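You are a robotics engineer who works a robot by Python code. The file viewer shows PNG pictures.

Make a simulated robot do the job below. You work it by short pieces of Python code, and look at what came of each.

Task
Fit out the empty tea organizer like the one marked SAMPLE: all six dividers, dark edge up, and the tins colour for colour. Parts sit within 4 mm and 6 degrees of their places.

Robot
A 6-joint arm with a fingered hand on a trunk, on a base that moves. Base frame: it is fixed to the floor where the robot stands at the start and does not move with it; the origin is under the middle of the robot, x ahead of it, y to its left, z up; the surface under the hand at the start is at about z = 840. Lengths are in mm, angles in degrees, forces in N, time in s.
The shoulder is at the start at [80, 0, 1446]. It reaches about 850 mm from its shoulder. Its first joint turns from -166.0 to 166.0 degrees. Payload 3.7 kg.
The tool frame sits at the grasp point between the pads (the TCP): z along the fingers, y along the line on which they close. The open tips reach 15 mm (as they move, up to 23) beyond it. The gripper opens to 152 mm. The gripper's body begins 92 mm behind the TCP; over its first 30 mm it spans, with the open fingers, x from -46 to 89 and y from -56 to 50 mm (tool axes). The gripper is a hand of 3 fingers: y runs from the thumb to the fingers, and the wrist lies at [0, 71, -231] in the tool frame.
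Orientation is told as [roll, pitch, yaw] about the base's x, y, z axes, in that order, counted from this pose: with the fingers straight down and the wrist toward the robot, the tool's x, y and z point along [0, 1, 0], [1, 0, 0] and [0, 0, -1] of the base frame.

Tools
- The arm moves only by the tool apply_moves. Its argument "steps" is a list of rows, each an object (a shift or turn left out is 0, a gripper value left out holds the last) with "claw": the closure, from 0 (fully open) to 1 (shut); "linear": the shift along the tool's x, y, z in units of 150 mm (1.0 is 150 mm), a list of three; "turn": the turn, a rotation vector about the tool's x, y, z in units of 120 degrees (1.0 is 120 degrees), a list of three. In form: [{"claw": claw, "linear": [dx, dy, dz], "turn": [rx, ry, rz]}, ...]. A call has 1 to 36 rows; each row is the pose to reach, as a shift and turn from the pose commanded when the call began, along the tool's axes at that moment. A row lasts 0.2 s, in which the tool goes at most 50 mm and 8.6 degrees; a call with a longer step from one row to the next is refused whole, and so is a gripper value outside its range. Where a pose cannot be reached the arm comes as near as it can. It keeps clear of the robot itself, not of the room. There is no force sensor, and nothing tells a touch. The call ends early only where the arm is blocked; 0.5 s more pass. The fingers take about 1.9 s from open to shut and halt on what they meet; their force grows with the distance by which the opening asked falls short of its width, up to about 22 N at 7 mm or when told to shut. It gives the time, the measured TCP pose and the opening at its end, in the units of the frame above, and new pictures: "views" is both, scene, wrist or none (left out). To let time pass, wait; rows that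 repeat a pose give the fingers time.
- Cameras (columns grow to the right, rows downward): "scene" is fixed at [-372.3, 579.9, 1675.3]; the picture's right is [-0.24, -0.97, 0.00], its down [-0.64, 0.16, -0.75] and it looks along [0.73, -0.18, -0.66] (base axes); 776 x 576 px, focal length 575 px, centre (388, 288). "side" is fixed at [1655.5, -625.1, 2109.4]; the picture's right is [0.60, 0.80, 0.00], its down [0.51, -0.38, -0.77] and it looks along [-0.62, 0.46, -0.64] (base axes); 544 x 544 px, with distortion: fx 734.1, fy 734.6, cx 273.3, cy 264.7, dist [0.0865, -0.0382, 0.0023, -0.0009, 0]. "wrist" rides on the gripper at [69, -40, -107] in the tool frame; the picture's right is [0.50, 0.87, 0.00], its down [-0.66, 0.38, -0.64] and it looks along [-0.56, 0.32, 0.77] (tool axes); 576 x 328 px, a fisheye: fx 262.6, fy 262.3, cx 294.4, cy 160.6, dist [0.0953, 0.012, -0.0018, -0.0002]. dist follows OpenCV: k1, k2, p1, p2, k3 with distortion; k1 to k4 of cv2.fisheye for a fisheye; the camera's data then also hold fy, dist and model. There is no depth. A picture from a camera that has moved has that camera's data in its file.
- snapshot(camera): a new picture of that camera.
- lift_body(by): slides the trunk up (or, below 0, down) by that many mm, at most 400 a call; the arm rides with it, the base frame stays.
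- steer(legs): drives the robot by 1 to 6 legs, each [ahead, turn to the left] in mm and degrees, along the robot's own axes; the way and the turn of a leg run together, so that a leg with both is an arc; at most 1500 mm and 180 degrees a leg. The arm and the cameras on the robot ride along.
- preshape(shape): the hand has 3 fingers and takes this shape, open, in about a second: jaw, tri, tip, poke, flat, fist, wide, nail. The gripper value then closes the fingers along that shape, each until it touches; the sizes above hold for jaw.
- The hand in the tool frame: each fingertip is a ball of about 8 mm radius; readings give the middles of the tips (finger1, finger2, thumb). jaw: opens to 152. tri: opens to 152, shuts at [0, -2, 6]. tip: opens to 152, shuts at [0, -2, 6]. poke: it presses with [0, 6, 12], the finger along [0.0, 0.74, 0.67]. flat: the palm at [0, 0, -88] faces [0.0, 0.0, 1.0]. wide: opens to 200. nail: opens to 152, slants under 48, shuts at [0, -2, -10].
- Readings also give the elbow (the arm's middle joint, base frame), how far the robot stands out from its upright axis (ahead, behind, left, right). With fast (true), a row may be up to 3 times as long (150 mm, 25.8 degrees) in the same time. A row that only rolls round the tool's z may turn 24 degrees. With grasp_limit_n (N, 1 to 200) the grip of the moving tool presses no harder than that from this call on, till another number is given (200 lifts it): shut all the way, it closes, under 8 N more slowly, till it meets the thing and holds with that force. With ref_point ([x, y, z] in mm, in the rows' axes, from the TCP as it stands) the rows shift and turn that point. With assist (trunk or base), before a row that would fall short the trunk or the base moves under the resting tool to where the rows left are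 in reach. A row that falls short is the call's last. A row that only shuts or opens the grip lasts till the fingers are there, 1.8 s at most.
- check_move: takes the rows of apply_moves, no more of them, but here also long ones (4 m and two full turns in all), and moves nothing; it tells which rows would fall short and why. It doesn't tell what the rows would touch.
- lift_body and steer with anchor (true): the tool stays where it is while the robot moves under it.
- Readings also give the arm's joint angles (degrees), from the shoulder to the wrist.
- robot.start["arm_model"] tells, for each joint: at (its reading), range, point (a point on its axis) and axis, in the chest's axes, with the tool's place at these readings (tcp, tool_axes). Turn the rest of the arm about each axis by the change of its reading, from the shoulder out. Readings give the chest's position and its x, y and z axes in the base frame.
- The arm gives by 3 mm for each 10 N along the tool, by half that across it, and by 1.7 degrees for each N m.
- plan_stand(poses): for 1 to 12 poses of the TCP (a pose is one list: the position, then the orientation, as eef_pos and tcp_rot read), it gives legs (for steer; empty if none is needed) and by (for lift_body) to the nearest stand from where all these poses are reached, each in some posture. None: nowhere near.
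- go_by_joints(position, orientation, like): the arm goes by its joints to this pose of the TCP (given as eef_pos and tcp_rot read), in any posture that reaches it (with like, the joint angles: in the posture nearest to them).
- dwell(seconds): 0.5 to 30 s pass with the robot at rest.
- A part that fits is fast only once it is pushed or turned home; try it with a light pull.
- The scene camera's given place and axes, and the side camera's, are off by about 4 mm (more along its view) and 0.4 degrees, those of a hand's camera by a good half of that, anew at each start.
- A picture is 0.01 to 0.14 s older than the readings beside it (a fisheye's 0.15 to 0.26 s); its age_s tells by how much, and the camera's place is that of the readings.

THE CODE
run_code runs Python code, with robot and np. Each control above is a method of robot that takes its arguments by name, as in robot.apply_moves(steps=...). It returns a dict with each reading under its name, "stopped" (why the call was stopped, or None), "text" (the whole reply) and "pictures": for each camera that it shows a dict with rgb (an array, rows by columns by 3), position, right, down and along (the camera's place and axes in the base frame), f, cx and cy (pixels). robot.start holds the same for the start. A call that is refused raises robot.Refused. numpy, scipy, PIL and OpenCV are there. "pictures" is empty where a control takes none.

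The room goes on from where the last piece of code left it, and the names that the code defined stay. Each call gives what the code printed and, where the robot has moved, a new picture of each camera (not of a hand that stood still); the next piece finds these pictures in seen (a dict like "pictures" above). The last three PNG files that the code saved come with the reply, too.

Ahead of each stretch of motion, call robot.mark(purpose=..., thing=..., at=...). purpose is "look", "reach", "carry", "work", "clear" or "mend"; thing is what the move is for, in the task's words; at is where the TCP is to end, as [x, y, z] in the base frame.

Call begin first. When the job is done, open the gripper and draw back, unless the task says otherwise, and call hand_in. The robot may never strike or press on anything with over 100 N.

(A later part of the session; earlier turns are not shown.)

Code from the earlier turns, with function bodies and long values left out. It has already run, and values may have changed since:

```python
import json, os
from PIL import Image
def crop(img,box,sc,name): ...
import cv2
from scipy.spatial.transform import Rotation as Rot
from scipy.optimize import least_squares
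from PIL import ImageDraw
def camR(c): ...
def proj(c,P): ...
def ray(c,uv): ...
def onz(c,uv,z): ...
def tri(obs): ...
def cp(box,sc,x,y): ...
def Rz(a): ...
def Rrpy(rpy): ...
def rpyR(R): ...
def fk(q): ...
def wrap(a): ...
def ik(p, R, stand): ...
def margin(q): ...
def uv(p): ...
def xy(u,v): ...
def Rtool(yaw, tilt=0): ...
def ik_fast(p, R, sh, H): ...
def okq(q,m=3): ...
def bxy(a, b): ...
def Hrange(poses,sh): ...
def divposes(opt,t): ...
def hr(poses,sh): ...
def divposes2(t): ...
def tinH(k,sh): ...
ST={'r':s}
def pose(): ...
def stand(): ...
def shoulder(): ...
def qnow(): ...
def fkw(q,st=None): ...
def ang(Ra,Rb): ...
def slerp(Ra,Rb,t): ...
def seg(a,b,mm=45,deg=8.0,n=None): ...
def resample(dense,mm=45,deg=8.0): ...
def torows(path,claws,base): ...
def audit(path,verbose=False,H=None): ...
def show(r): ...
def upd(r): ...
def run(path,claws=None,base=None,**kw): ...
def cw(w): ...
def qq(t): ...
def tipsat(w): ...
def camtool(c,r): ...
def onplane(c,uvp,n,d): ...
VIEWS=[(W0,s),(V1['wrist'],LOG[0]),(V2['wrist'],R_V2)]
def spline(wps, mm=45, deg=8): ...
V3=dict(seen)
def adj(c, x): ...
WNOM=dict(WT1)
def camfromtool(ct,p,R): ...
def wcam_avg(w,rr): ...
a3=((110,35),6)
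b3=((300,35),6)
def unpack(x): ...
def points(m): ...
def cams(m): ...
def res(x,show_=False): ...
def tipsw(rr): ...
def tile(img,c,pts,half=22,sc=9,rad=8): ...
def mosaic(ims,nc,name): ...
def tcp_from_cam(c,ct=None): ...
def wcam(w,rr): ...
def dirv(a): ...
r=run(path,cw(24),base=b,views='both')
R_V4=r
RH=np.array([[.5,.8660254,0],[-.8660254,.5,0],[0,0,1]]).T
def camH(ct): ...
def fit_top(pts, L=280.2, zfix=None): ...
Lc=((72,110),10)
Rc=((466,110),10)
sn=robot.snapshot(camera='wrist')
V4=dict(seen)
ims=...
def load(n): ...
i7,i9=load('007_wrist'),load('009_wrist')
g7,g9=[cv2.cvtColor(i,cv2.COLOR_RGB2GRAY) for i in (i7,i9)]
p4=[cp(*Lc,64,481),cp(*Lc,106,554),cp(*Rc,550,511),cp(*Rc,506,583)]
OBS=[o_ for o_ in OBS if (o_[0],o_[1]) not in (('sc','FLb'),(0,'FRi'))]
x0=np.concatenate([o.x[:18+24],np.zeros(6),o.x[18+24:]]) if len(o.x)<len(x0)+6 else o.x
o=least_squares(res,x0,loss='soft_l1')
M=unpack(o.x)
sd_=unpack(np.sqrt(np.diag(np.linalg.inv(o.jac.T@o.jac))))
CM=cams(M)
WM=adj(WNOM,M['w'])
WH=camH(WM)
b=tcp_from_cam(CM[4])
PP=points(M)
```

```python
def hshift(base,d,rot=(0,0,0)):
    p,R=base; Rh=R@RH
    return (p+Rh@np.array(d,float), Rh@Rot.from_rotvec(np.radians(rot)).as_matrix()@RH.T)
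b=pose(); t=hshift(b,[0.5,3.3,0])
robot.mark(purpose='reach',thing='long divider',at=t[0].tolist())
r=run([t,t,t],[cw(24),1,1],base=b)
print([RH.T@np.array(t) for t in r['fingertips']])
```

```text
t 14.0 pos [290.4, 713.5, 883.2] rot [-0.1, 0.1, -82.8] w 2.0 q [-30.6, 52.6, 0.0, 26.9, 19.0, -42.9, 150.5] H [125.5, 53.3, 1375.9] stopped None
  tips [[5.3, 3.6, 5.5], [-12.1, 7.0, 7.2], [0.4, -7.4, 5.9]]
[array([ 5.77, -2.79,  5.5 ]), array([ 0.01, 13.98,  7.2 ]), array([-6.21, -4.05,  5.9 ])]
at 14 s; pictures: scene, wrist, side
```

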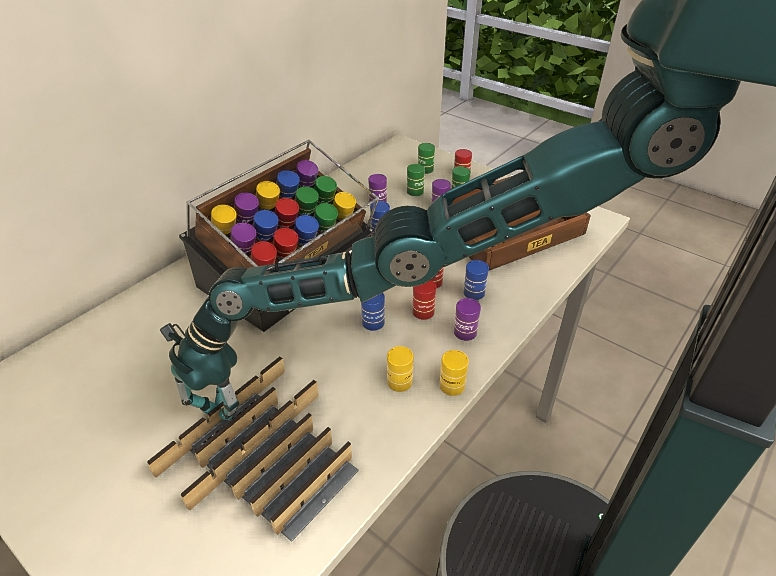

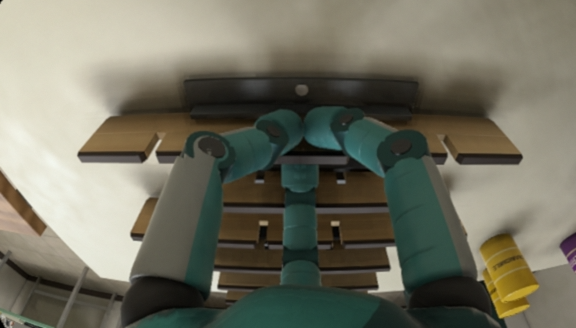

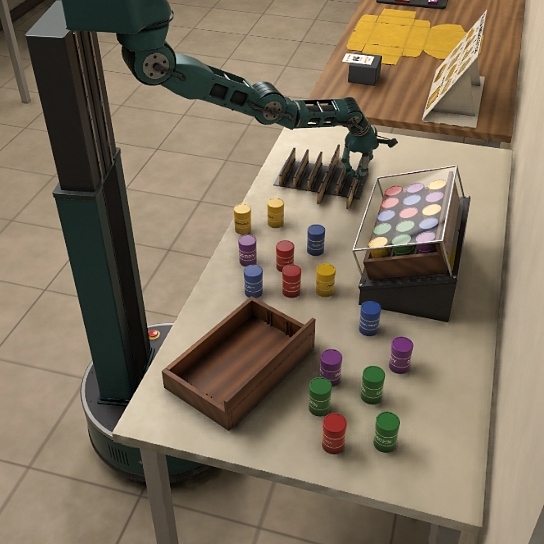

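```python
V5=dict(seen)
b=pose(); robot.mark(purpose='carry',thing='long divider',at=[668,-12,888])
path=[(b[0]+[0,0,z],b[1]) for z in (6,14,24,38,56,72)]
audit(path); r=run(path,1,base=b)
print([RH.T@np.array(t) for t in r['fingertips']])
```

```text
rows 6 bad [] min [  77.35   49.05   28.58   14.48  -61.57  151.18 1178.63] max [  77.35   52.39   50.09   18.42  -44.12  157.61 1195.3 ]
t 15.6 pos [289.8, 712.3, 957.4] rot [0.0, 0.3, -82.8] w 2.3 q [-30.7, 48.7, 0.0, 51.4, 14.4, -62.4, 158.0] H [125.4, 53.3, 1375.9] stopped None
  tips [[6.2, 3.2, 5.4], [-12.1, 7.0, 7.2], [-0.2, -6.0, 4.7]]
[array([ 5.87, -3.77,  5.4 ]), array([ 0.01, 13.98,  7.2 ]), array([-5.3 , -2.83,  4.7 ])]
at 16 s; pictures: scene, wrist, side
```

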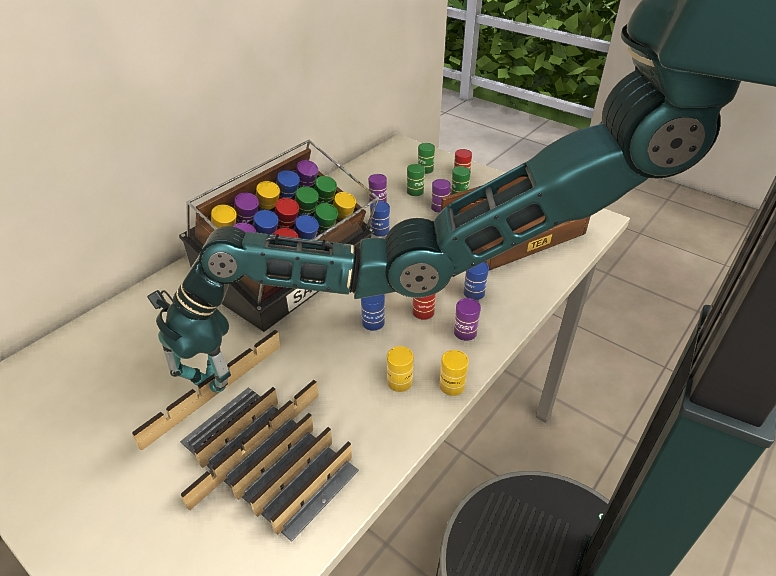

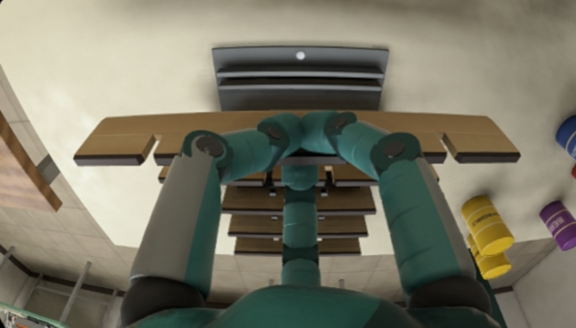

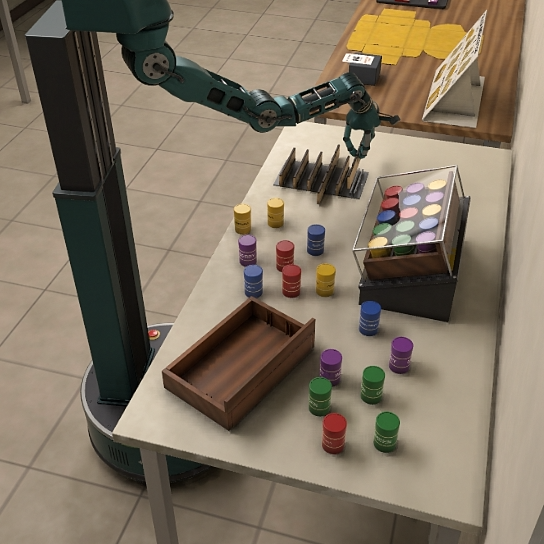

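```python
V6=dict(seen); R_V6=ST['r']
def rectify(img,c,O,ex,ey,xr,yr,sc,grid=10,gain=1.0,gamma=1.0):
    xs=np.arange(xr[0],xr[1],1/sc); ys=np.arange(yr[0],yr[1],1/sc); X,Y=np.meshgrid(xs,ys)
    P=np.array(O,float)+X.reshape(-1,1)*np.array(ex)+Y.reshape(-1,1)*np.array(ey)
    u=proj(c,P).astype(np.float32); out=cv2.remap(img,u[:,0].reshape(X.shape),u[:,1].reshape(X.shape),cv2.INTER_CUBIC)
    out=np.clip(255*(out/255.)**gamma*gain,0,255).astype(np.uint8)
    im=Image.fromarray(out); d=ImageDraw.Draw(im)
    if grid:
        for x in np.arange(np.ceil(xr[0]/grid)*grid,xr[1],grid):
            px=(x-xr[0])*sc; d.line([px,0,px,8],fill=(255,255,0)); d.text((px+2,8),'%d'%x,fill=(255,255,0))
            for y in np.arange(np.ceil(yr[0]/grid)*grid,yr[1],grid):
                py=(y-yr[0])*sc; d.ellipse([px-1,py-1,px+1,py+1],fill=(0,255,255))
        for y in np.arange(np.ceil(yr[0]/grid)*grid,yr[1],grid):
            py=(y-yr[0])*sc; d.line([0,py,8,py],fill=(255,255,0)); d.text((10,py-5),'%d'%y,fill=(255,255,0))
    return im
x,y,a=M['div'][0]; e=np.array([*dirv(a),0]); nn=np.array([*dirv(a+90),0]); O=np.array([x,y,M['zd']])+3*nn
ims=[rectify(V3['wrist']['rgb'],CM[3],O,e,[0,0,-1],xr,(-10,50),7.5,gamma=.8) for xr in ((-150,5),(-5,150))]
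mosaic(ims,1,'a.png')
ims=[rectify(V6['wrist']['rgb'],WH,[0,2,-4],[1,0,0],[0,0,1],xr,(-10,50),7.5,gamma=.8) for xr in ((-150,5),(-5,150))]
mosaic(ims,1,'b.png')
```

```text
at 16 s; pictures: a.png, b.png
```

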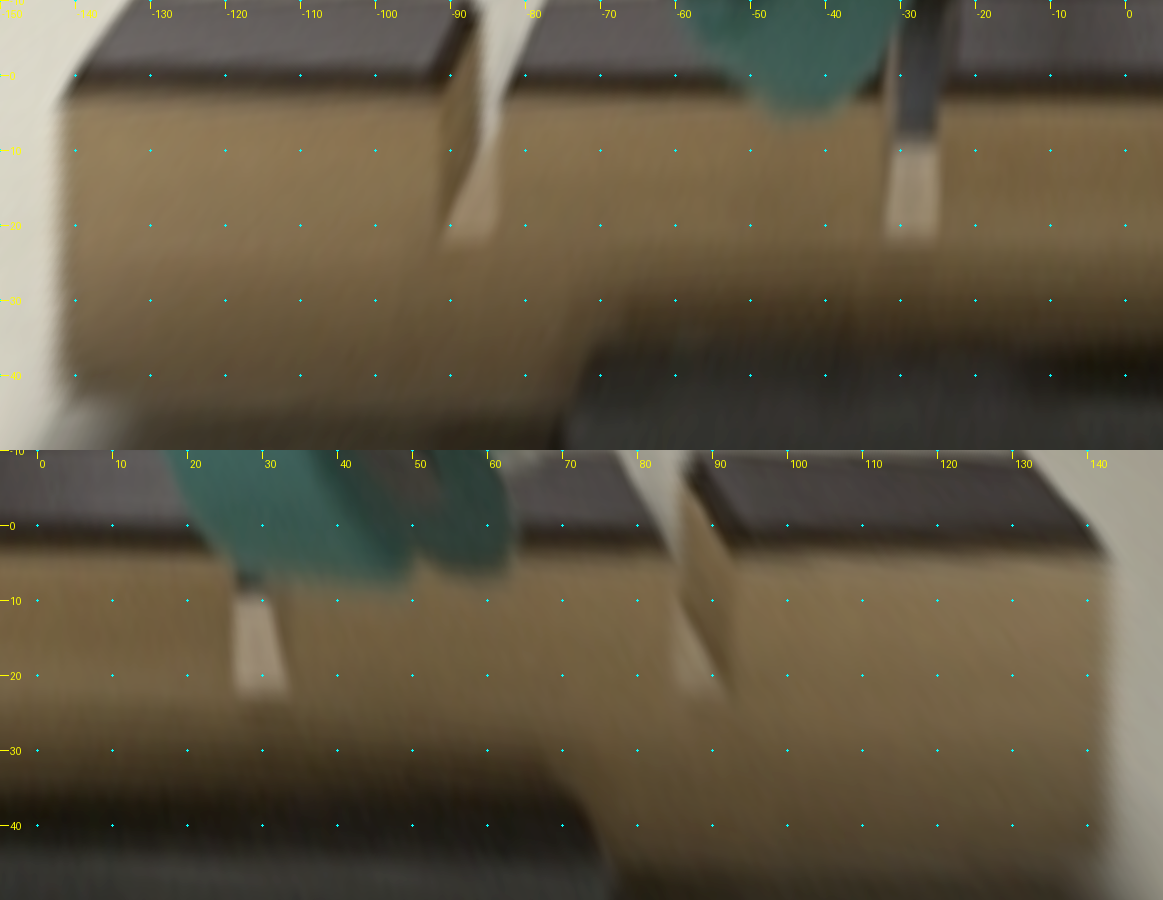

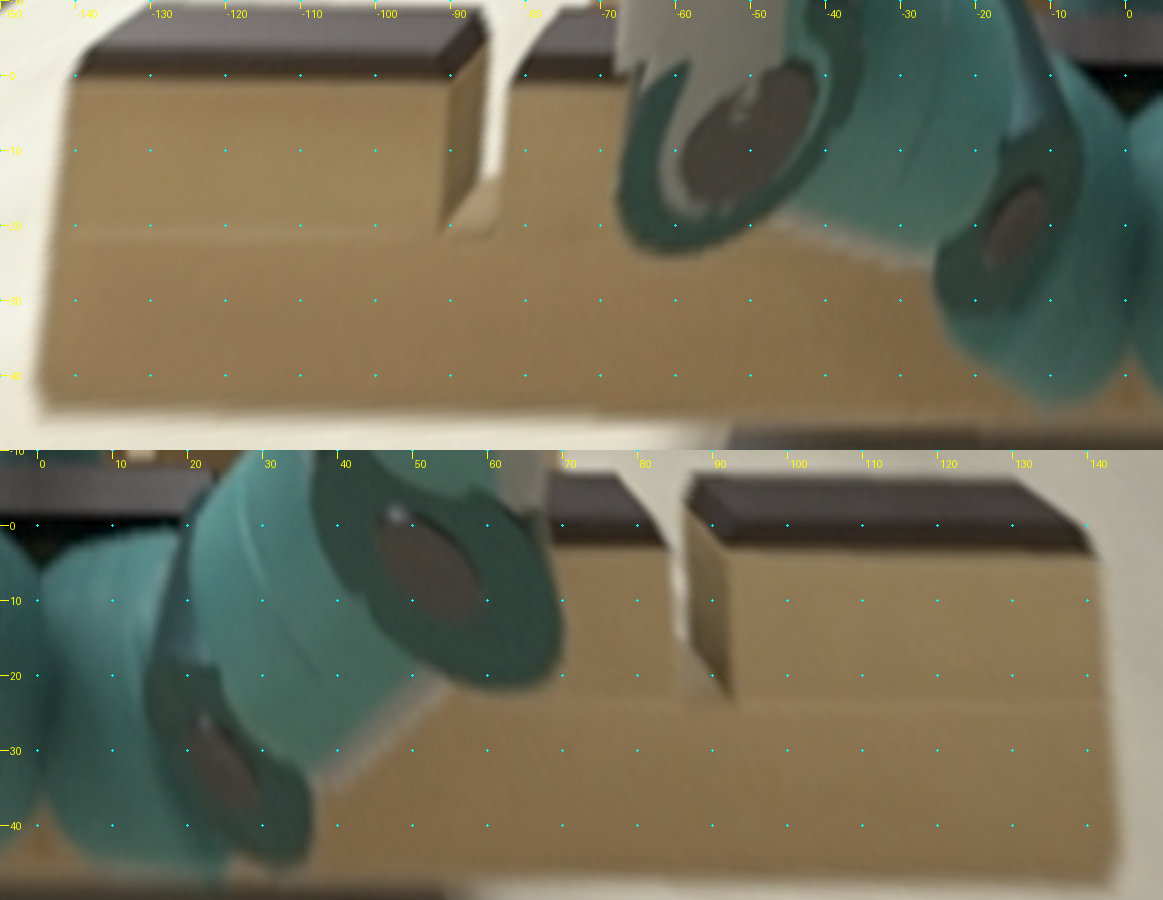

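```python
BOX=M['box'][:3].copy()
def B3(a,b,z): return np.array([*(BOX[:2]+Rz(BOX[2])[:2,:2]@np.array([a,b])),z])
def toB(p): return np.array([*(Rz(BOX[2])[:2,:2].T@(np.array(p[:2])-BOX[:2])),p[2]])
hov=(B3(-29.3+4.5,0,952),Rtool(BOX[2]-120))
wps=[pose(),(np.array([*xy(300,640),976]),Rtool(-84)),(np.array([*xy(0,605),980]),Rtool(-92)),(np.array([*xy(-290,545),974]),Rtool(-102)),hov]
path=spline(wps,34)
ok=audit(path)
print(robot.check_move(steps=torows(path,[1]*len(path),pose()))['text'])
if ok:
    robot.mark(purpose='carry',thing='long divider',at=B3(-25,0,888).tolist()); r=run(path,1)
```

```text
rows 25 bad [19, 20] min [ -22.01   16.75   65.42   14.4  -114.82   95.87 1059.12] max [  75.49   42.61  115.82   45.03  -70.4   158.5  1148.37]
every row is in reach
fingertips at the last pose, as now bent (base frame): [[675.0, -17.0, 950.0], [656.0, -16.0, 948.0], [671.0, -6.0, 950.0]]
at 16 s; pictures: scene, wrist, side
```

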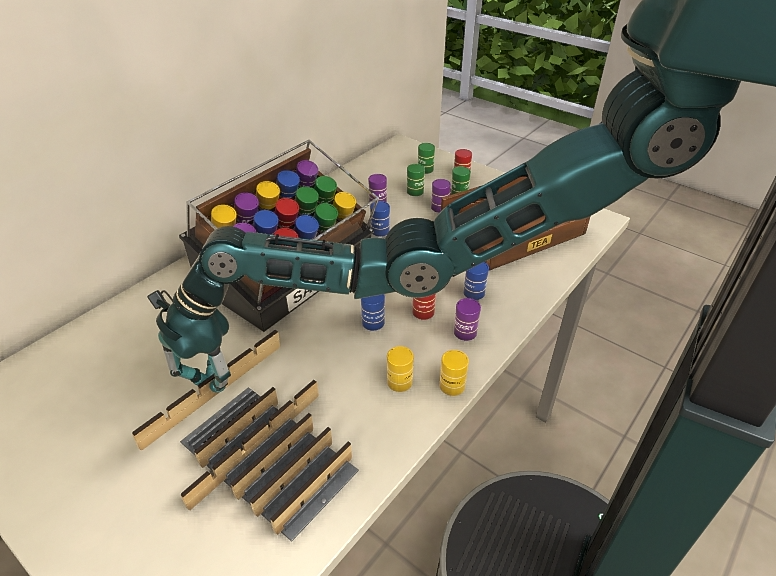

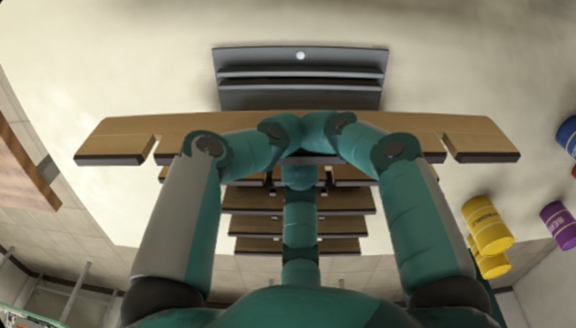

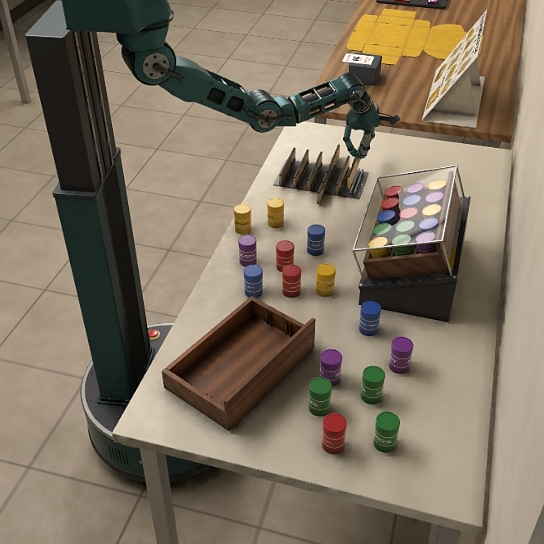

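```python
wps=[pose(),(np.array([*xy(300,640),974]),Rtool(-84)),(np.array([*xy(0,615),976]),Rtool(-97)),(np.array([*xy(-280,580),970]),Rtool(-107)),hov]
path=spline(wps,34)
if audit(path):
    robot.mark(purpose='carry',thing='long divider',at=B3(-25,0,888).tolist()); r=run(path,1)
```

```text
rows 25 bad [] min [ -22.01   17.4    65.46   14.41 -108.7    95.87 1060.63] max [  75.49   42.5   113.77   42.73  -70.35  158.48 1147.9 ]
t 21.1 pos [671.0, -15.0, 954.8] rot [-0.1, -0.4, -105.2] w 2.3 q [68.9, 40.8, 0.0, 67.0, 41.7, -108.1, 96.2] H [125.1, 53.1, 1376.5] stopped None
  tips [[5.1, 2.3, 5.0], [-11.2, 6.9, 7.1], [-0.2, -6.0, 4.7]]
at 21 s; pictures: scene, wrist, side
```

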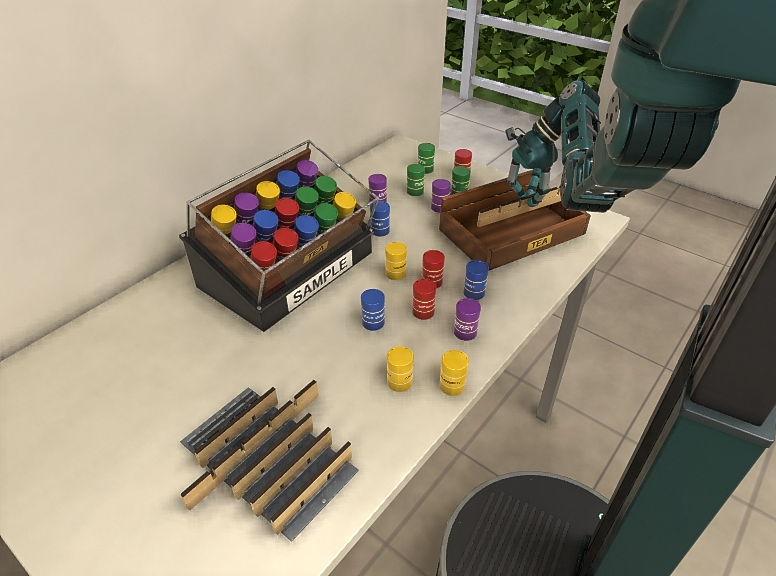

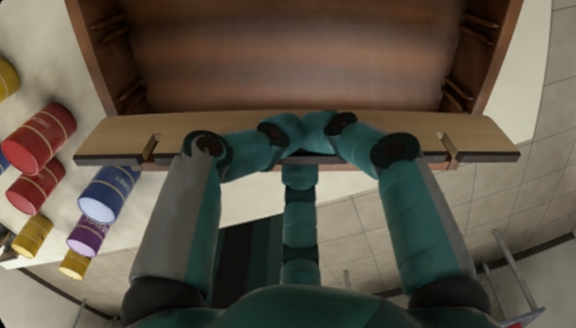

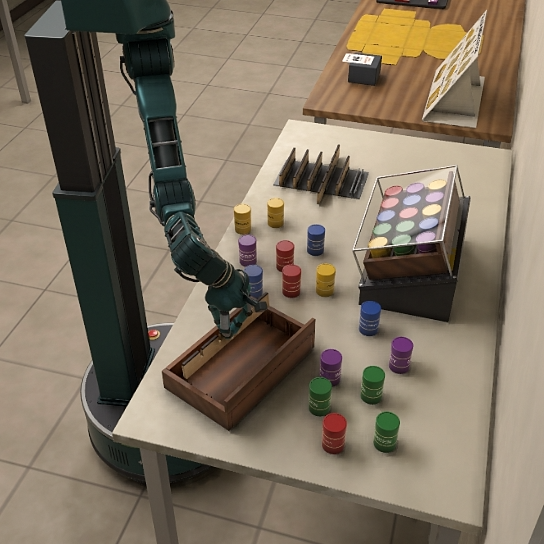

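```python
V7=dict(seen); R_V7=ST['r']; C7=wcam(V7['wrist'],R_V7)
print(tcp_from_cam(V7['wrist'],WNOM)[0],R_V7['eef_pos'],hov[0])
ea=np.array([*dirv(BOX[2]),0]); eb=np.array([*dirv(BOX[2]+90),0])
def gam(img,g=0.6): return np.clip(255*(img/255.)**g,0,255).astype(np.uint8)
ims=[Image.fromarray(gam(V7['wrist']['rgb'])).crop(b).resize((600,840),Image.BICUBIC) for b in [(60,0,160,140),(430,0,530,140)]]
mosaic(ims,2,'a.png')
ims=[rectify(V7['wrist']['rgb'],C7,B3(0,sg*143,840),ea,[0,0,-1],(-70,60),(-70,0),9,gamma=.55) for sg in (1,-1)]
mosaic(ims,1,'b.png')
ims=[rectify(V7['wrist']['rgb'],C7,B3(0,0,897),-eb,-ea,xr,(-50,110),7,gamma=.55) for xr in ((-175,-100),(100,175))]
mosaic(ims,2,'c.png')
```

```text
[669.44 -15.28 954.29] [671.0, -15.0, 954.8] [670.39 -10.97 952.  ]
at 21 s; pictures: a.png, b.png, c.png
```

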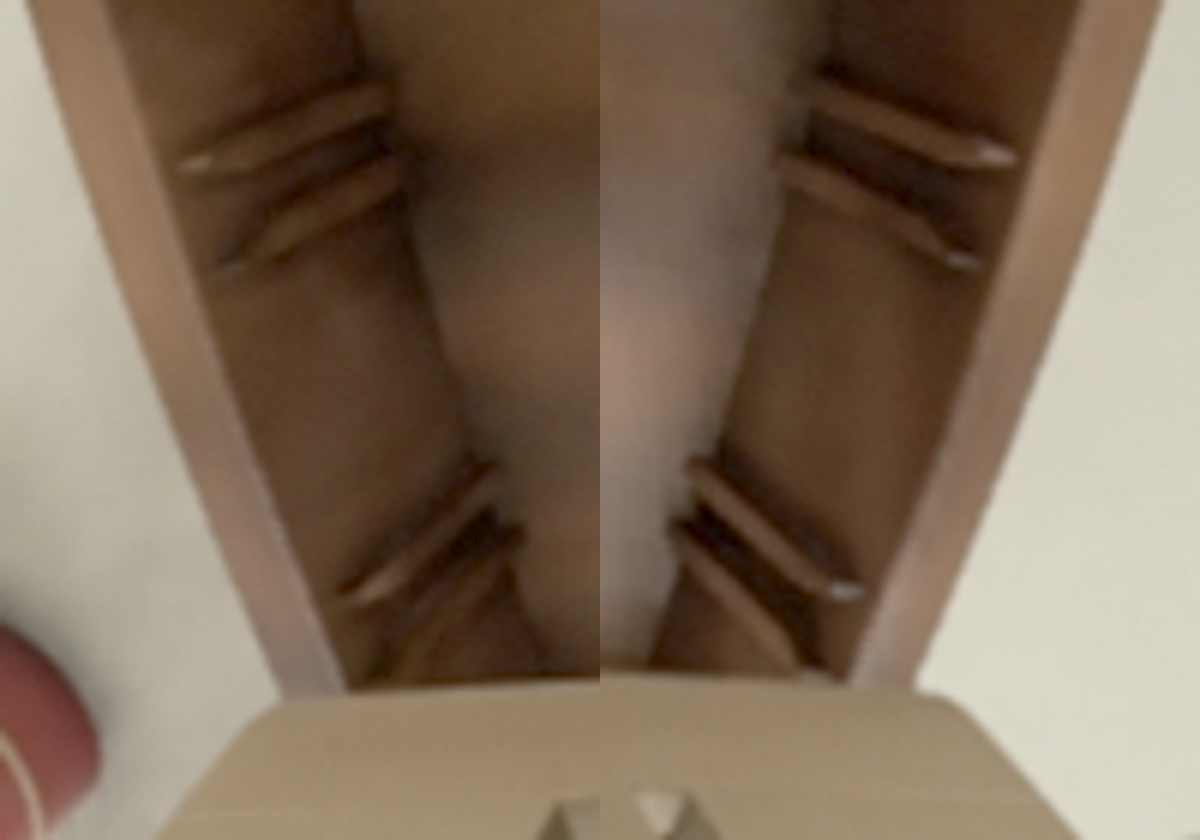

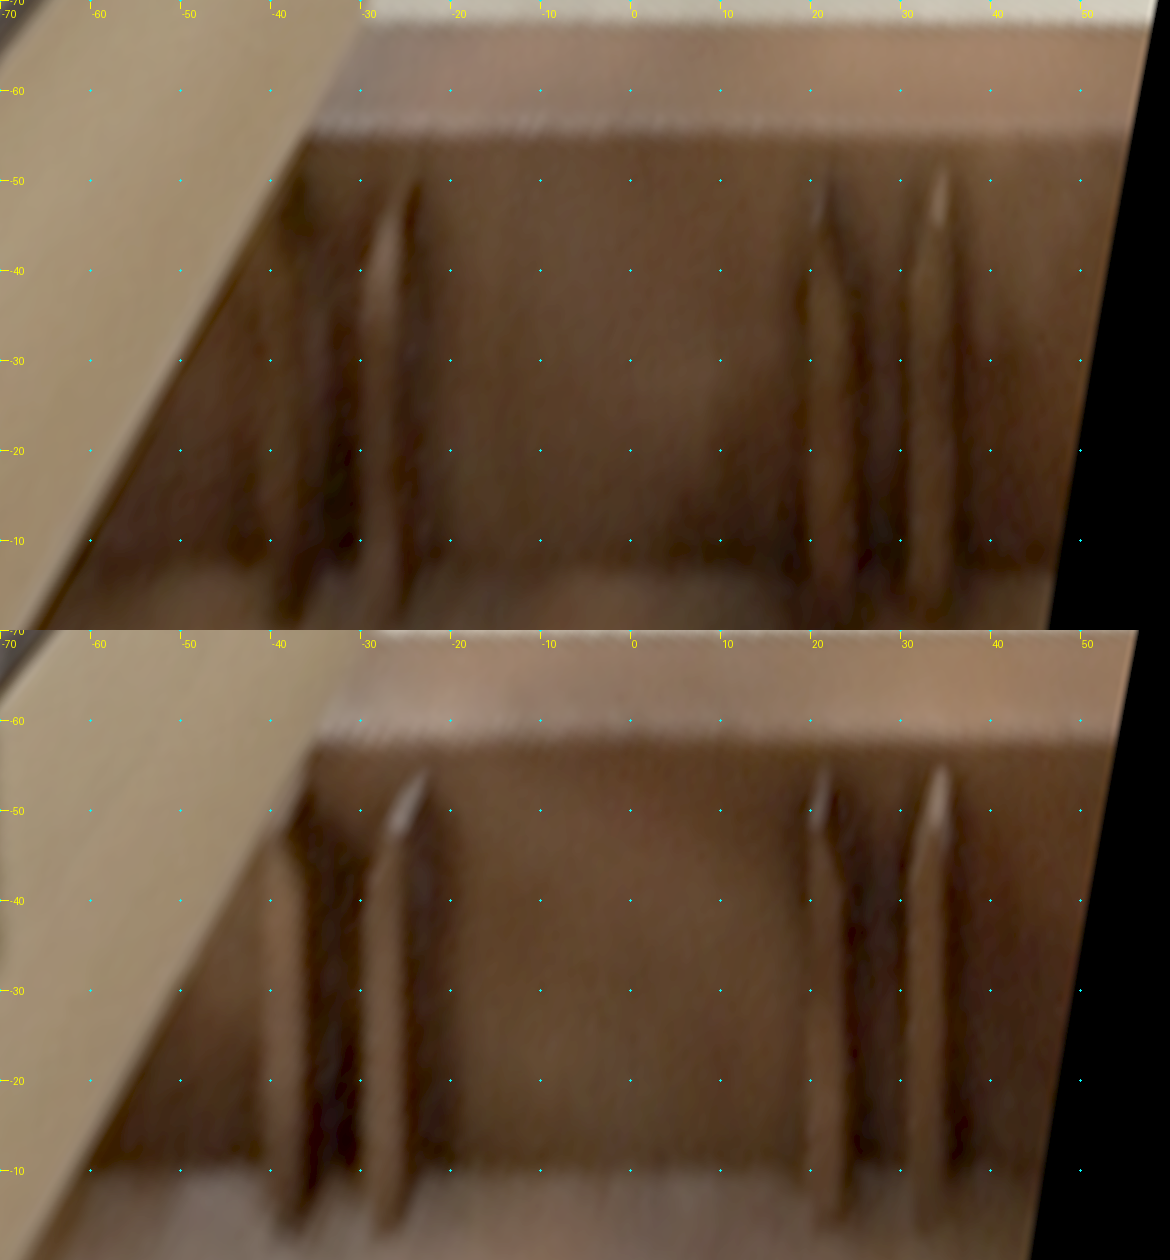

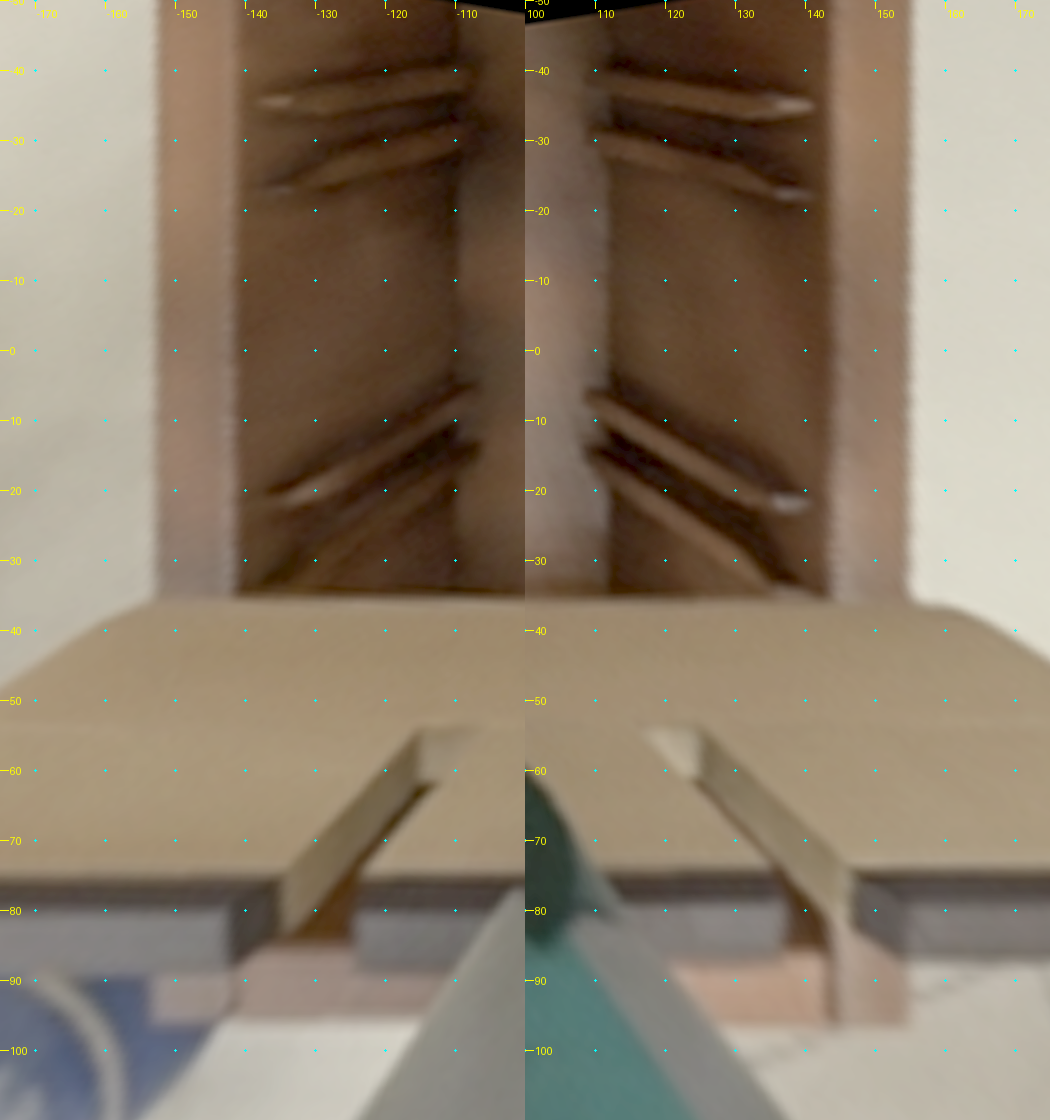

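```python
from scipy.ndimage import map_coordinates, gaussian_filter, gaussian_filter1d
def prep(img): return gaussian_filter((img/255.)**0.75,(0.5,0.5,0))
def line(p,q,step=3.0):
    p=np.array(p,float); q=np.array(q,float); n=max(2,int(np.linalg.norm(q-p)/step)+1); return ('l',p,q,n)
def samples(edges,ns=None):
    P=[];T=[];I=[]
    for i,e in enumerate(edges):
        n=e[3] if ns is None else ns[i]
        if e[0]=='l':
            t=np.linspace(0,1,n)[:,None]; P.append(e[1]+(e[2]-e[1])*t); T.append(np.tile((e[2]-e[1])/np.linalg.norm(e[2]-e[1]),(n,1)))
        else: P.append(e[1]); T.append(e[2])
        I+=[i]*n
    return np.vstack(P),np.vstack(T),np.array(I)
def measure(I,cam,P,T,rng=3.0,mask=None,thr=0.012,pol=None):
    u=proj(cam,P); t=proj(cam,P+0.2*T)-u; t/=np.linalg.norm(t,axis=1)[:,None]; n=np.stack([-t[:,1],t[:,0]],1)
    ss=np.arange(-rng-1,rng+1.01,0.2); prof=0
    for k in (-1,0,1):
        q=u[:,None,:]+ss[None,:,None]*n[:,None,:]+k*0.8*t[:,None,:]
        prof=prof+np.stack([map_coordinates(I[:,:,c],[q[...,1],q[...,0]],order=1,mode='nearest') for c in range(3)],-1)/3
    g3=gaussian_filter1d(prof,2.5,axis=1,order=1,mode='nearest')/0.2; g=np.linalg.norm(g3,axis=2)
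    gw=g*np.exp(-0.5*(ss/(rng*1.2))**2); j=np.argmax(gw[:,4:-4],1)+4; ar=np.arange(len(j))
    for _ in range(3): j=np.clip(j+np.where(g[ar,j+1]>g[ar,j],1,np.where(g[ar,j-1]>g[ar,j],-1,0)),1,len(ss)-2)
    a,b,c=g[ar,j-1],g[ar,j],g[ar,j+1]; off=ss[j]+0.2*np.clip(0.5*(a-c)/np.minimum(a-2*b+c,-1e-9),-1,1)
    h,w=I.shape[:2]; ok=(b>thr)&(np.abs(off)<rng)&(u[:,0]>3)&(u[:,0]<w-4)&(u[:,1]>3)&(u[:,1]<h-4)
    if mask is not None: ok&=~mask[np.clip(u[:,1].round().astype(int),0,h-1),np.clip(u[:,0].round().astype(int),0,w-1)]
    return u+off[:,None]*n,n,ok
def edgefit(model,x0,prior,imgs,rngs=(4,2.5,1.8),draw=None,sc=2.2,thr=0.012,box=None,verbose=True):
    # model(x)-> list of (cam,edges) per image ; imgs: list of (rgb,mask)
    x=np.array(x0,float); x0=np.array(x0,float); prior=np.array(prior,float); fr=prior>0; Is=[prep(i[0]) for i in imgs]
    ns=[[e[3] for e in ed] for _,ed in model(x)]
    for rng in rngs:
        ms=[]
        for (cam,ed),I,im,n_s in zip(model(x),Is,imgs,ns):
            P,T,idx=samples(ed,n_s); ms.append(measure(I,cam,P,T,rng,im[1],thr)+(idx,))
        def f(y,full=False):
            xx=x.copy(); xx[fr]=y; out=[]
            for (cam,ed),(q,n,ok,idx),n_s in zip(model(xx),ms,ns):
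                P,_,_=samples(ed,n_s); out.append((((proj(cam,P)-q)*n).sum(1))[ok])
            if full: return out
            r=np.concatenate(out)/0.5; r=np.sign(r)*np.sqrt(np.log1p(r*r))
            return np.concatenate([r,(xx-x0)[fr]/prior[fr]])
        o=least_squares(f,x[fr]); x[fr]=o.x
    out=f(o.x,True); sd=np.zeros(len(x)); sd[fr]=np.sqrt(np.diag(np.linalg.inv(o.jac.T@o.jac)))
    if verbose:
        for e,(q,n,ok,idx) in zip(out,ms):
            print(' n',len(e),'mad %.2f'%np.median(np.abs(e)),'per edge',[round(float(np.median(e[idx[ok]==i])),1) if (idx[ok]==i).sum()>1 else None for i in range(idx.max()+1)])
    if draw:
        ims=[]
        for (cam,ed),im,(q,n,ok,idx),n_s in zip(model(x),imgs,ms,ns):
            P,_,_=samples(ed,n_s); u=proj(cam,P); bx=box or (0,0,im[0].shape[1],im[0].shape[0])
            I=Image.fromarray(gam(im[0],.75)).crop(bx); I=I.resize((int(I.width*sc),int(I.height*sc)),Image.BICUBIC); d=ImageDraw.Draw(I)
            for p,k in zip(u,ok):
                px,py=(p-np.array(bx[:2])+.5)*sc; d.ellipse([px-1,py-1,px+1,py+1],fill=(0,255,0) if k else (255,0,0))
            ims.append(I)
        mosaic(ims,1,draw)
    return x,sd
def polymask(polys,shape=(328,576)):
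    m=np.zeros(shape,np.uint8)
    for p in polys: cv2.fillPoly(m,[np.array(p,np.int32)],1)
    return m>0
HANDM=polymask([[(110,328),(130,250),(160,165),(178,148),(185,128),(215,124),(250,122),(262,108),(300,104),(345,104),(362,118),(400,126),(424,135),(428,158),(445,185),(480,280),(495,328),(395,328),(385,200),(365,180),(325,168),(325,328),(277,328),(277,168),(240,184),(225,200),(215,328)],[(100,328),(220,280),(380,280),(500,328)]])
def xf(edges,R,t): return [('l',R@e[1]+t,R@e[2]+t,e[3]) for e in edges]
def longedges(L=284.6,h=44,t=6,band=3,p=58.6,sw=7.6):
    E=[]
    for s_ in (-1,1):
        E+=[line((s_*(L/2-5),t/2,0),(s_*(1.5*p+9),t/2,0)),line((s_*(L/2-4),-t/2,band),(s_*(1.5*p+7),-t/2,band)),
            line((s_*(L/2-8),-t/2,h),(s_*25,-t/2,h),5),line((s_*L/2,-t/2,6),(s_*L/2,-t/2,h-7),2.5),
            line((s_*(1.5*p+sw/2),-t/2,5),(s_*(1.5*p+sw/2),-t/2,17),2),line((s_*(1.5*p-sw/2),-t/2,5),(s_*(1.5*p-sw/2),-t/2,12),2)]
    E+=[line((-16,t/2,0),(20,t/2,0))]
    return E
def Rh(x): return Rot.from_euler('xyz',x,degrees=True).as_matrix()
def mod(x): return [(WH,xf(longedges(*x[6:12]),Rh(x[3:6]),x[:3]))]
xV6,sd=edgefit(mod,[0,5,-5.5,2,0,0,284.6,44,6,3,58.6,7.6],[5,5,5,5,5,5,0,0,1,1,1,1],[(V6['wrist']['rgb'],HANDM)],draw='a.png'); print(xV6,sd)
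xV5,sd=edgefit(mod,[0,5,-4,0,0,0,284.6,44,6,3,58.6,7.6],[5,5,5,0.3,5,5,0,3,1,1,1,1],[(V5['wrist']['rgb'],HANDM)],draw='b.png'); print(xV5,sd)
xV7,sd=edgefit(mod,xV6,[5,5,5,5,5,5,0,0,0,0,0,0],[(V7['wrist']['rgb'],HANDM)]); print(xV7,sd)
```

```text
n 147 mad 0.06 per edge [-0.0, 0.0, -0.0, -0.0, -0.1, 0.3, -0.0, 0.0, 0.1, 0.0, -0.1, 0.1, None]
[  1.27   5.92  -4.13   3.47  -1.06   0.25 284.6   44.     6.21   3.22  59.33   5.38] [0.16 0.11 0.27 0.39 0.07 0.05 0.   0.   0.36 0.4  0.1  0.19]
 n 139 mad 0.13 per edge [-0.1, 0.0, 0.2, 0.0, -0.2, 0.3, -0.1, 0.1, 0.1, -0.0, -0.0, 0.1, None]
[  1.36   5.54  -3.74   0.48   0.18   0.12 284.6   46.17   6.26   3.01  59.06   5.55] [0.18 0.34 0.74 0.27 0.09 0.06 0.   0.79 0.63 0.72 0.11 0.2 ]
 n 139 mad 0.10 per edge [-0.1, 0.0, -0.0, -0.1, -0.0, None, 0.1, -0.0, -0.0, 0.0, -0.1, 0.6, None]
[  1.61   5.85  -3.94   4.18  -1.24   0.3  284.6   44.     6.21   3.22  59.33   5.38] [0.2  0.08 0.1  0.13 0.08 0.06 0.   0.   0.   0.   0.   0.  ]
at 21 s; pictures: a.png, b.png
```

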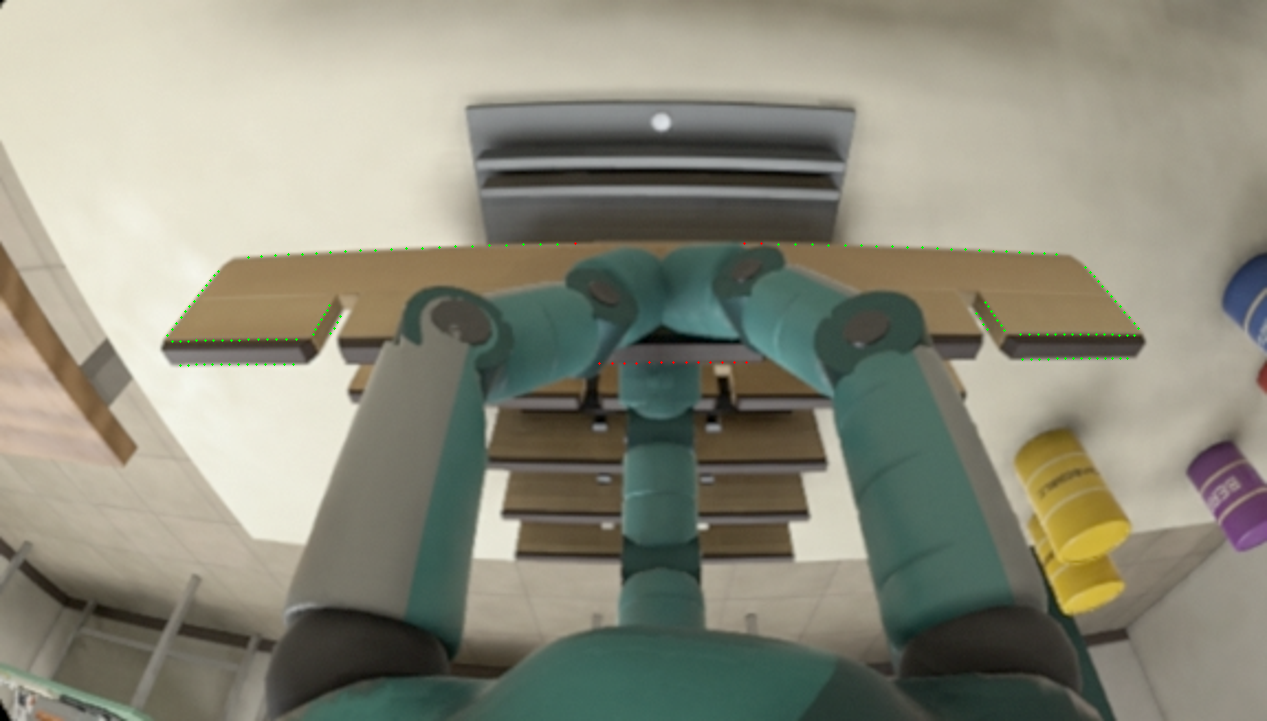

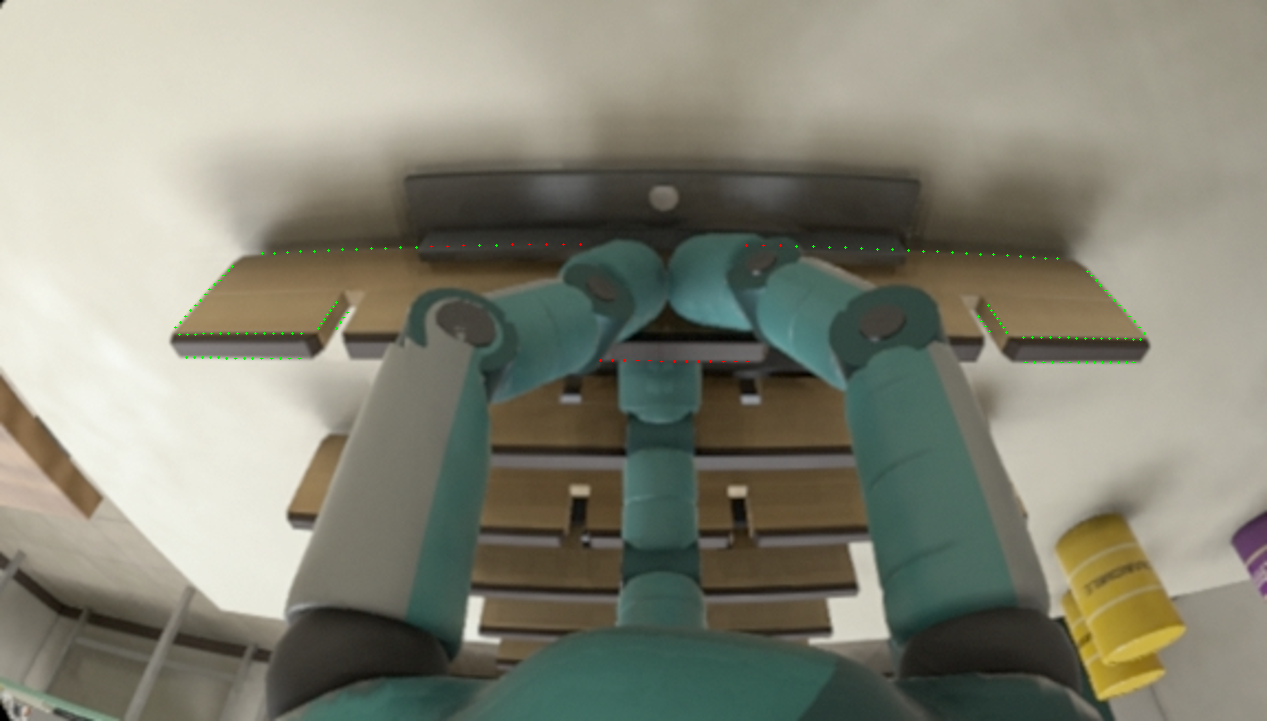

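```python
def longedges(L=282,h=44,t=6,band=3,so=90.85):
    E=[]
    for s_ in (-1,1):
        E+=[line((s_*(L/2-5),t/2,0),(s_*(so+5),t/2,0)),line((s_*(L/2-4),-t/2,band),(s_*(so+3),-t/2,band)),
            line((s_*(L/2-8),-t/2,h),(s_*25,-t/2,h),5),line((s_*L/2,-t/2,6),(s_*L/2,-t/2,h-7),2.0),
            line((s_*so,-t/2,5),(s_*so,-t/2,17),2)]
    return E
def modL(x): return [(WH,xf(longedges(*x[6:11]),Rh(x[3:6]),x[:3]))]
xV6,sd=edgefit(modL,[1,5,-5,3,-1,0,282,44,6,3,90.85],[5,5,5,5,5,5,0,3,1,1,1],[(V6['wrist']['rgb'],HANDM)]); print(xV6,sd)
xV7,sd=edgefit(modL,xV6,[5,5,5,5,5,5,0,0,0,0,0],[(V7['wrist']['rgb'],HANDM)]); print(xV7,sd)
# box in its own frame: a back, b left, z from wall top
def boxends(hi=142,tw=11,dep=48,a0=-30,a1=48):
    E=[]
    for s_ in (1,-1):
        E+=[line((a0,s_*hi,0),(a1,s_*hi,0),2),line((a0,s_*(hi+tw),0),(a1,s_*(hi+tw),0),2),line((-14,s_*hi,-dep),(16,s_*hi,-dep),2)]
    return E
def modB(x): return [(adj(C7,x[7:13]),xf(boxends(*x[4:7]),Rz(x[3]),x[:3]))]
xb,sd=edgefit(modB,[*B3(-1,-1,897),BOX[2],142,11,48,0,0,0,0,0,0],[3,3,3,1,0,2,3,0,0,0,.15,.15,.15],[(V7['wrist']['rgb'],HANDM)],draw='a.png'); print(xb,sd)
cB=adj(C7,xb[7:13]); RB=Rz(xb[3]); TB=xb[:3]
def inB(X): return RB.T@(X-TB)
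La=((60,0),6); Ra=((430-100,0),6)
for nm,cr,sg,pts in (('L',La,1,[(178,167),(214,274),(336,603)]),('R',Ra,-1,[(1021,158),(981,267),(864,592)])):
    for p in pts:
        n=RB[:,1]; print(nm,inB(onplane(cB,cp(*cr,*p),n,n@TB+sg*142)))
bb=tcp_from_cam(cB); RHw=bb[1]@RH
def Dpt(x,P,b): return b[0]+b[1]@RH@(Rh(x[3:6])@np.array(P,float)+x[:3])
for P in [(-141,0,44),(141,0,44),(-141,0,0),(141,0,0)]: print(P,inB(Dpt(xV7,P,bb)))
print(bb[0],rpyR(bb[1]))
```

```text
n 145 mad 0.05 per edge [0.0, 0.0, -0.1, -0.0, 0.0, -0.0, 0.0, 0.0, -0.0, 0.0]
[  1.39   5.11  -5.1    3.46  -1.11   0.28 282.    43.6    6.15   3.19  90.83] [0.19 0.33 0.73 0.41 0.08 0.06 0.   0.79 0.67 0.69 0.15]
 n 143 mad 0.09 per edge [-0.1, 0.0, 0.0, -0.1, 0.0, 0.1, -0.0, -0.0, 0.0, -0.1]
[  1.64   5.01  -4.94   4.14  -1.26   0.31 282.    43.6    6.15   3.19  90.83] [0.2  0.08 0.1  0.13 0.08 0.06 0.   0.   0.   0.   0.  ]
 n 192 mad 0.08 per edge [-0.1, 0.0, 0.0, -0.0, 0.0, 0.0]
[693.74  -6.15 897.69  14.99 142.    11.32  48.45   0.     0.     0.    -0.01  -0.04  -0.04] [2.9  1.   0.1  0.18 0.   0.08 0.17 0.   0.   0.   0.09 0.13 0.14]
L [ 35.97 142.    -3.74]
L [ 22.69 142.    -3.97]
L [-22.71 142.    -4.5 ]
R [  36.36 -142.     -2.45]
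R [  22.68 -142.     -3.38]
R [ -21.89 -142.     -3.67]
(-141, 0, 44) [-25.89 137.35  20.14]
(141, 0, 44) [ -28.13 -144.61   15.69]
(-141, 0, 0) [-28.89 136.68  64.04]
(141, 0, 0) [ -31.14 -145.28   59.58]
[670.27 -15.24 954.53] [  -0.03   -0.42 -105.15]
at 21 s; pictures: a.png
```

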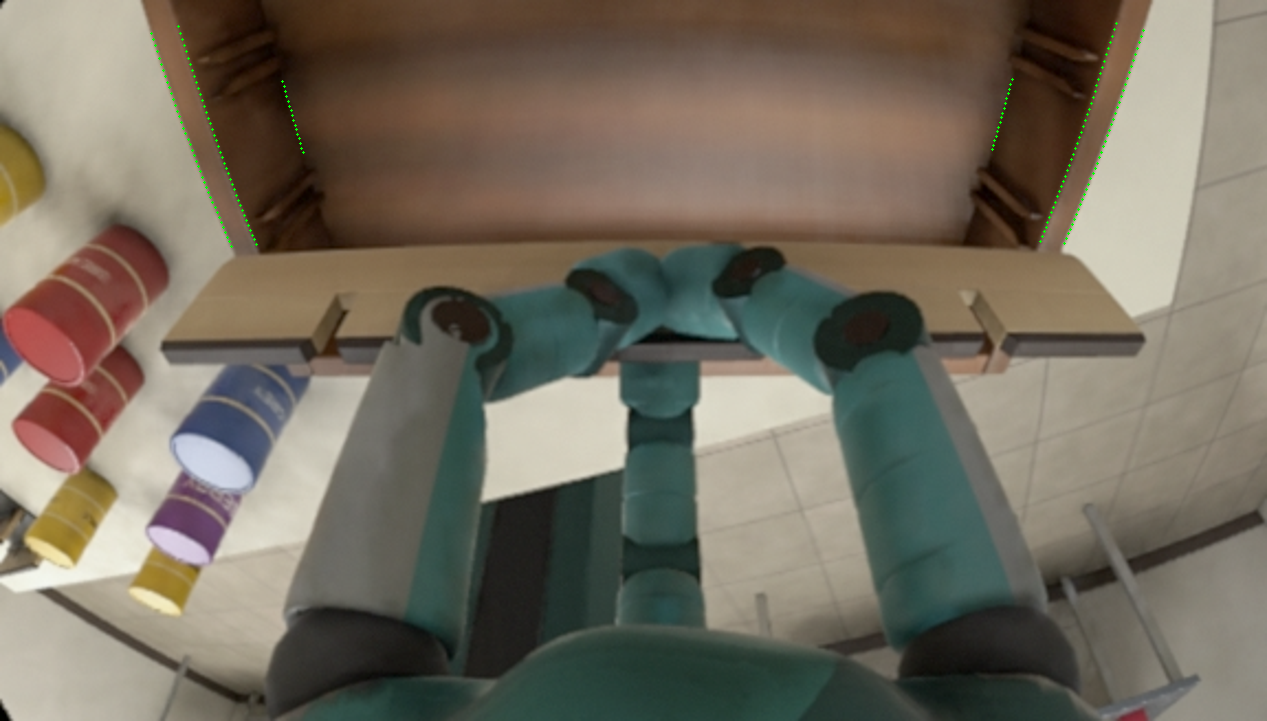

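```python
BOX=np.array([*(TB[:2]+0.2*dirv(15)),15.05]); ZW=897.7; ZF=ZW-48.4
def tcp_for(x,center,yawX,b=None):
    # divider frame: X along plate at heading yawX, Z down, origin top middle at 'center'
    X=np.array([*dirv(yawX),0]); Z=np.array([0,0,-1.]); Rd=np.array([X,np.cross(Z,X),Z]).T
    Rhand=Rd@Rh(x[3:6]).T; return (np.array(center)-Rhand@x[:3],Rhand@RH.T)
t1=tcp_for(xV7,B3(-29,0,ZW+4+43.6),BOX[2]-90); print(t1[0],rpyR(t1[1]))
tend=tcp_for(xV7,B3(-29,0,ZF+43.6),BOX[2]-90)
audit(seg(t1,tend,8))
path=seg(bb,t1,n=3)
if audit(path): r=run(path,1,base=bb)
```

```text
[669.99 -10.93 939.98] [  -2.98   -3.14 -104.51]
rows 7 bad [] min [ -20.42   42.31   48.87   36.66 -105.01   88.1  1147.64] max [ -20.42   42.68   59.07   37.84  -97.06   94.25 1149.29]
rows 3 bad [] min [ -21.63   41.42   60.42   38.1  -107.27   95.2  1143.68] max [ -20.42   42.6    64.5    40.4  -106.19   95.7  1148.92]
t 22.1 pos [670.9, -8.5, 939.8] rot [-2.6, -2.9, -104.1] w 2.3 q [67.0, 42.1, 0.0, 61.8, 38.4, -106.7, 95.3] H [126.0, 53.4, 1374.7] stopped None
  tips [[5.1, 2.3, 5.0], [-11.2, 6.9, 7.1], [-0.2, -6.0, 4.7]]
at 22 s; pictures: scene, wrist, side
```

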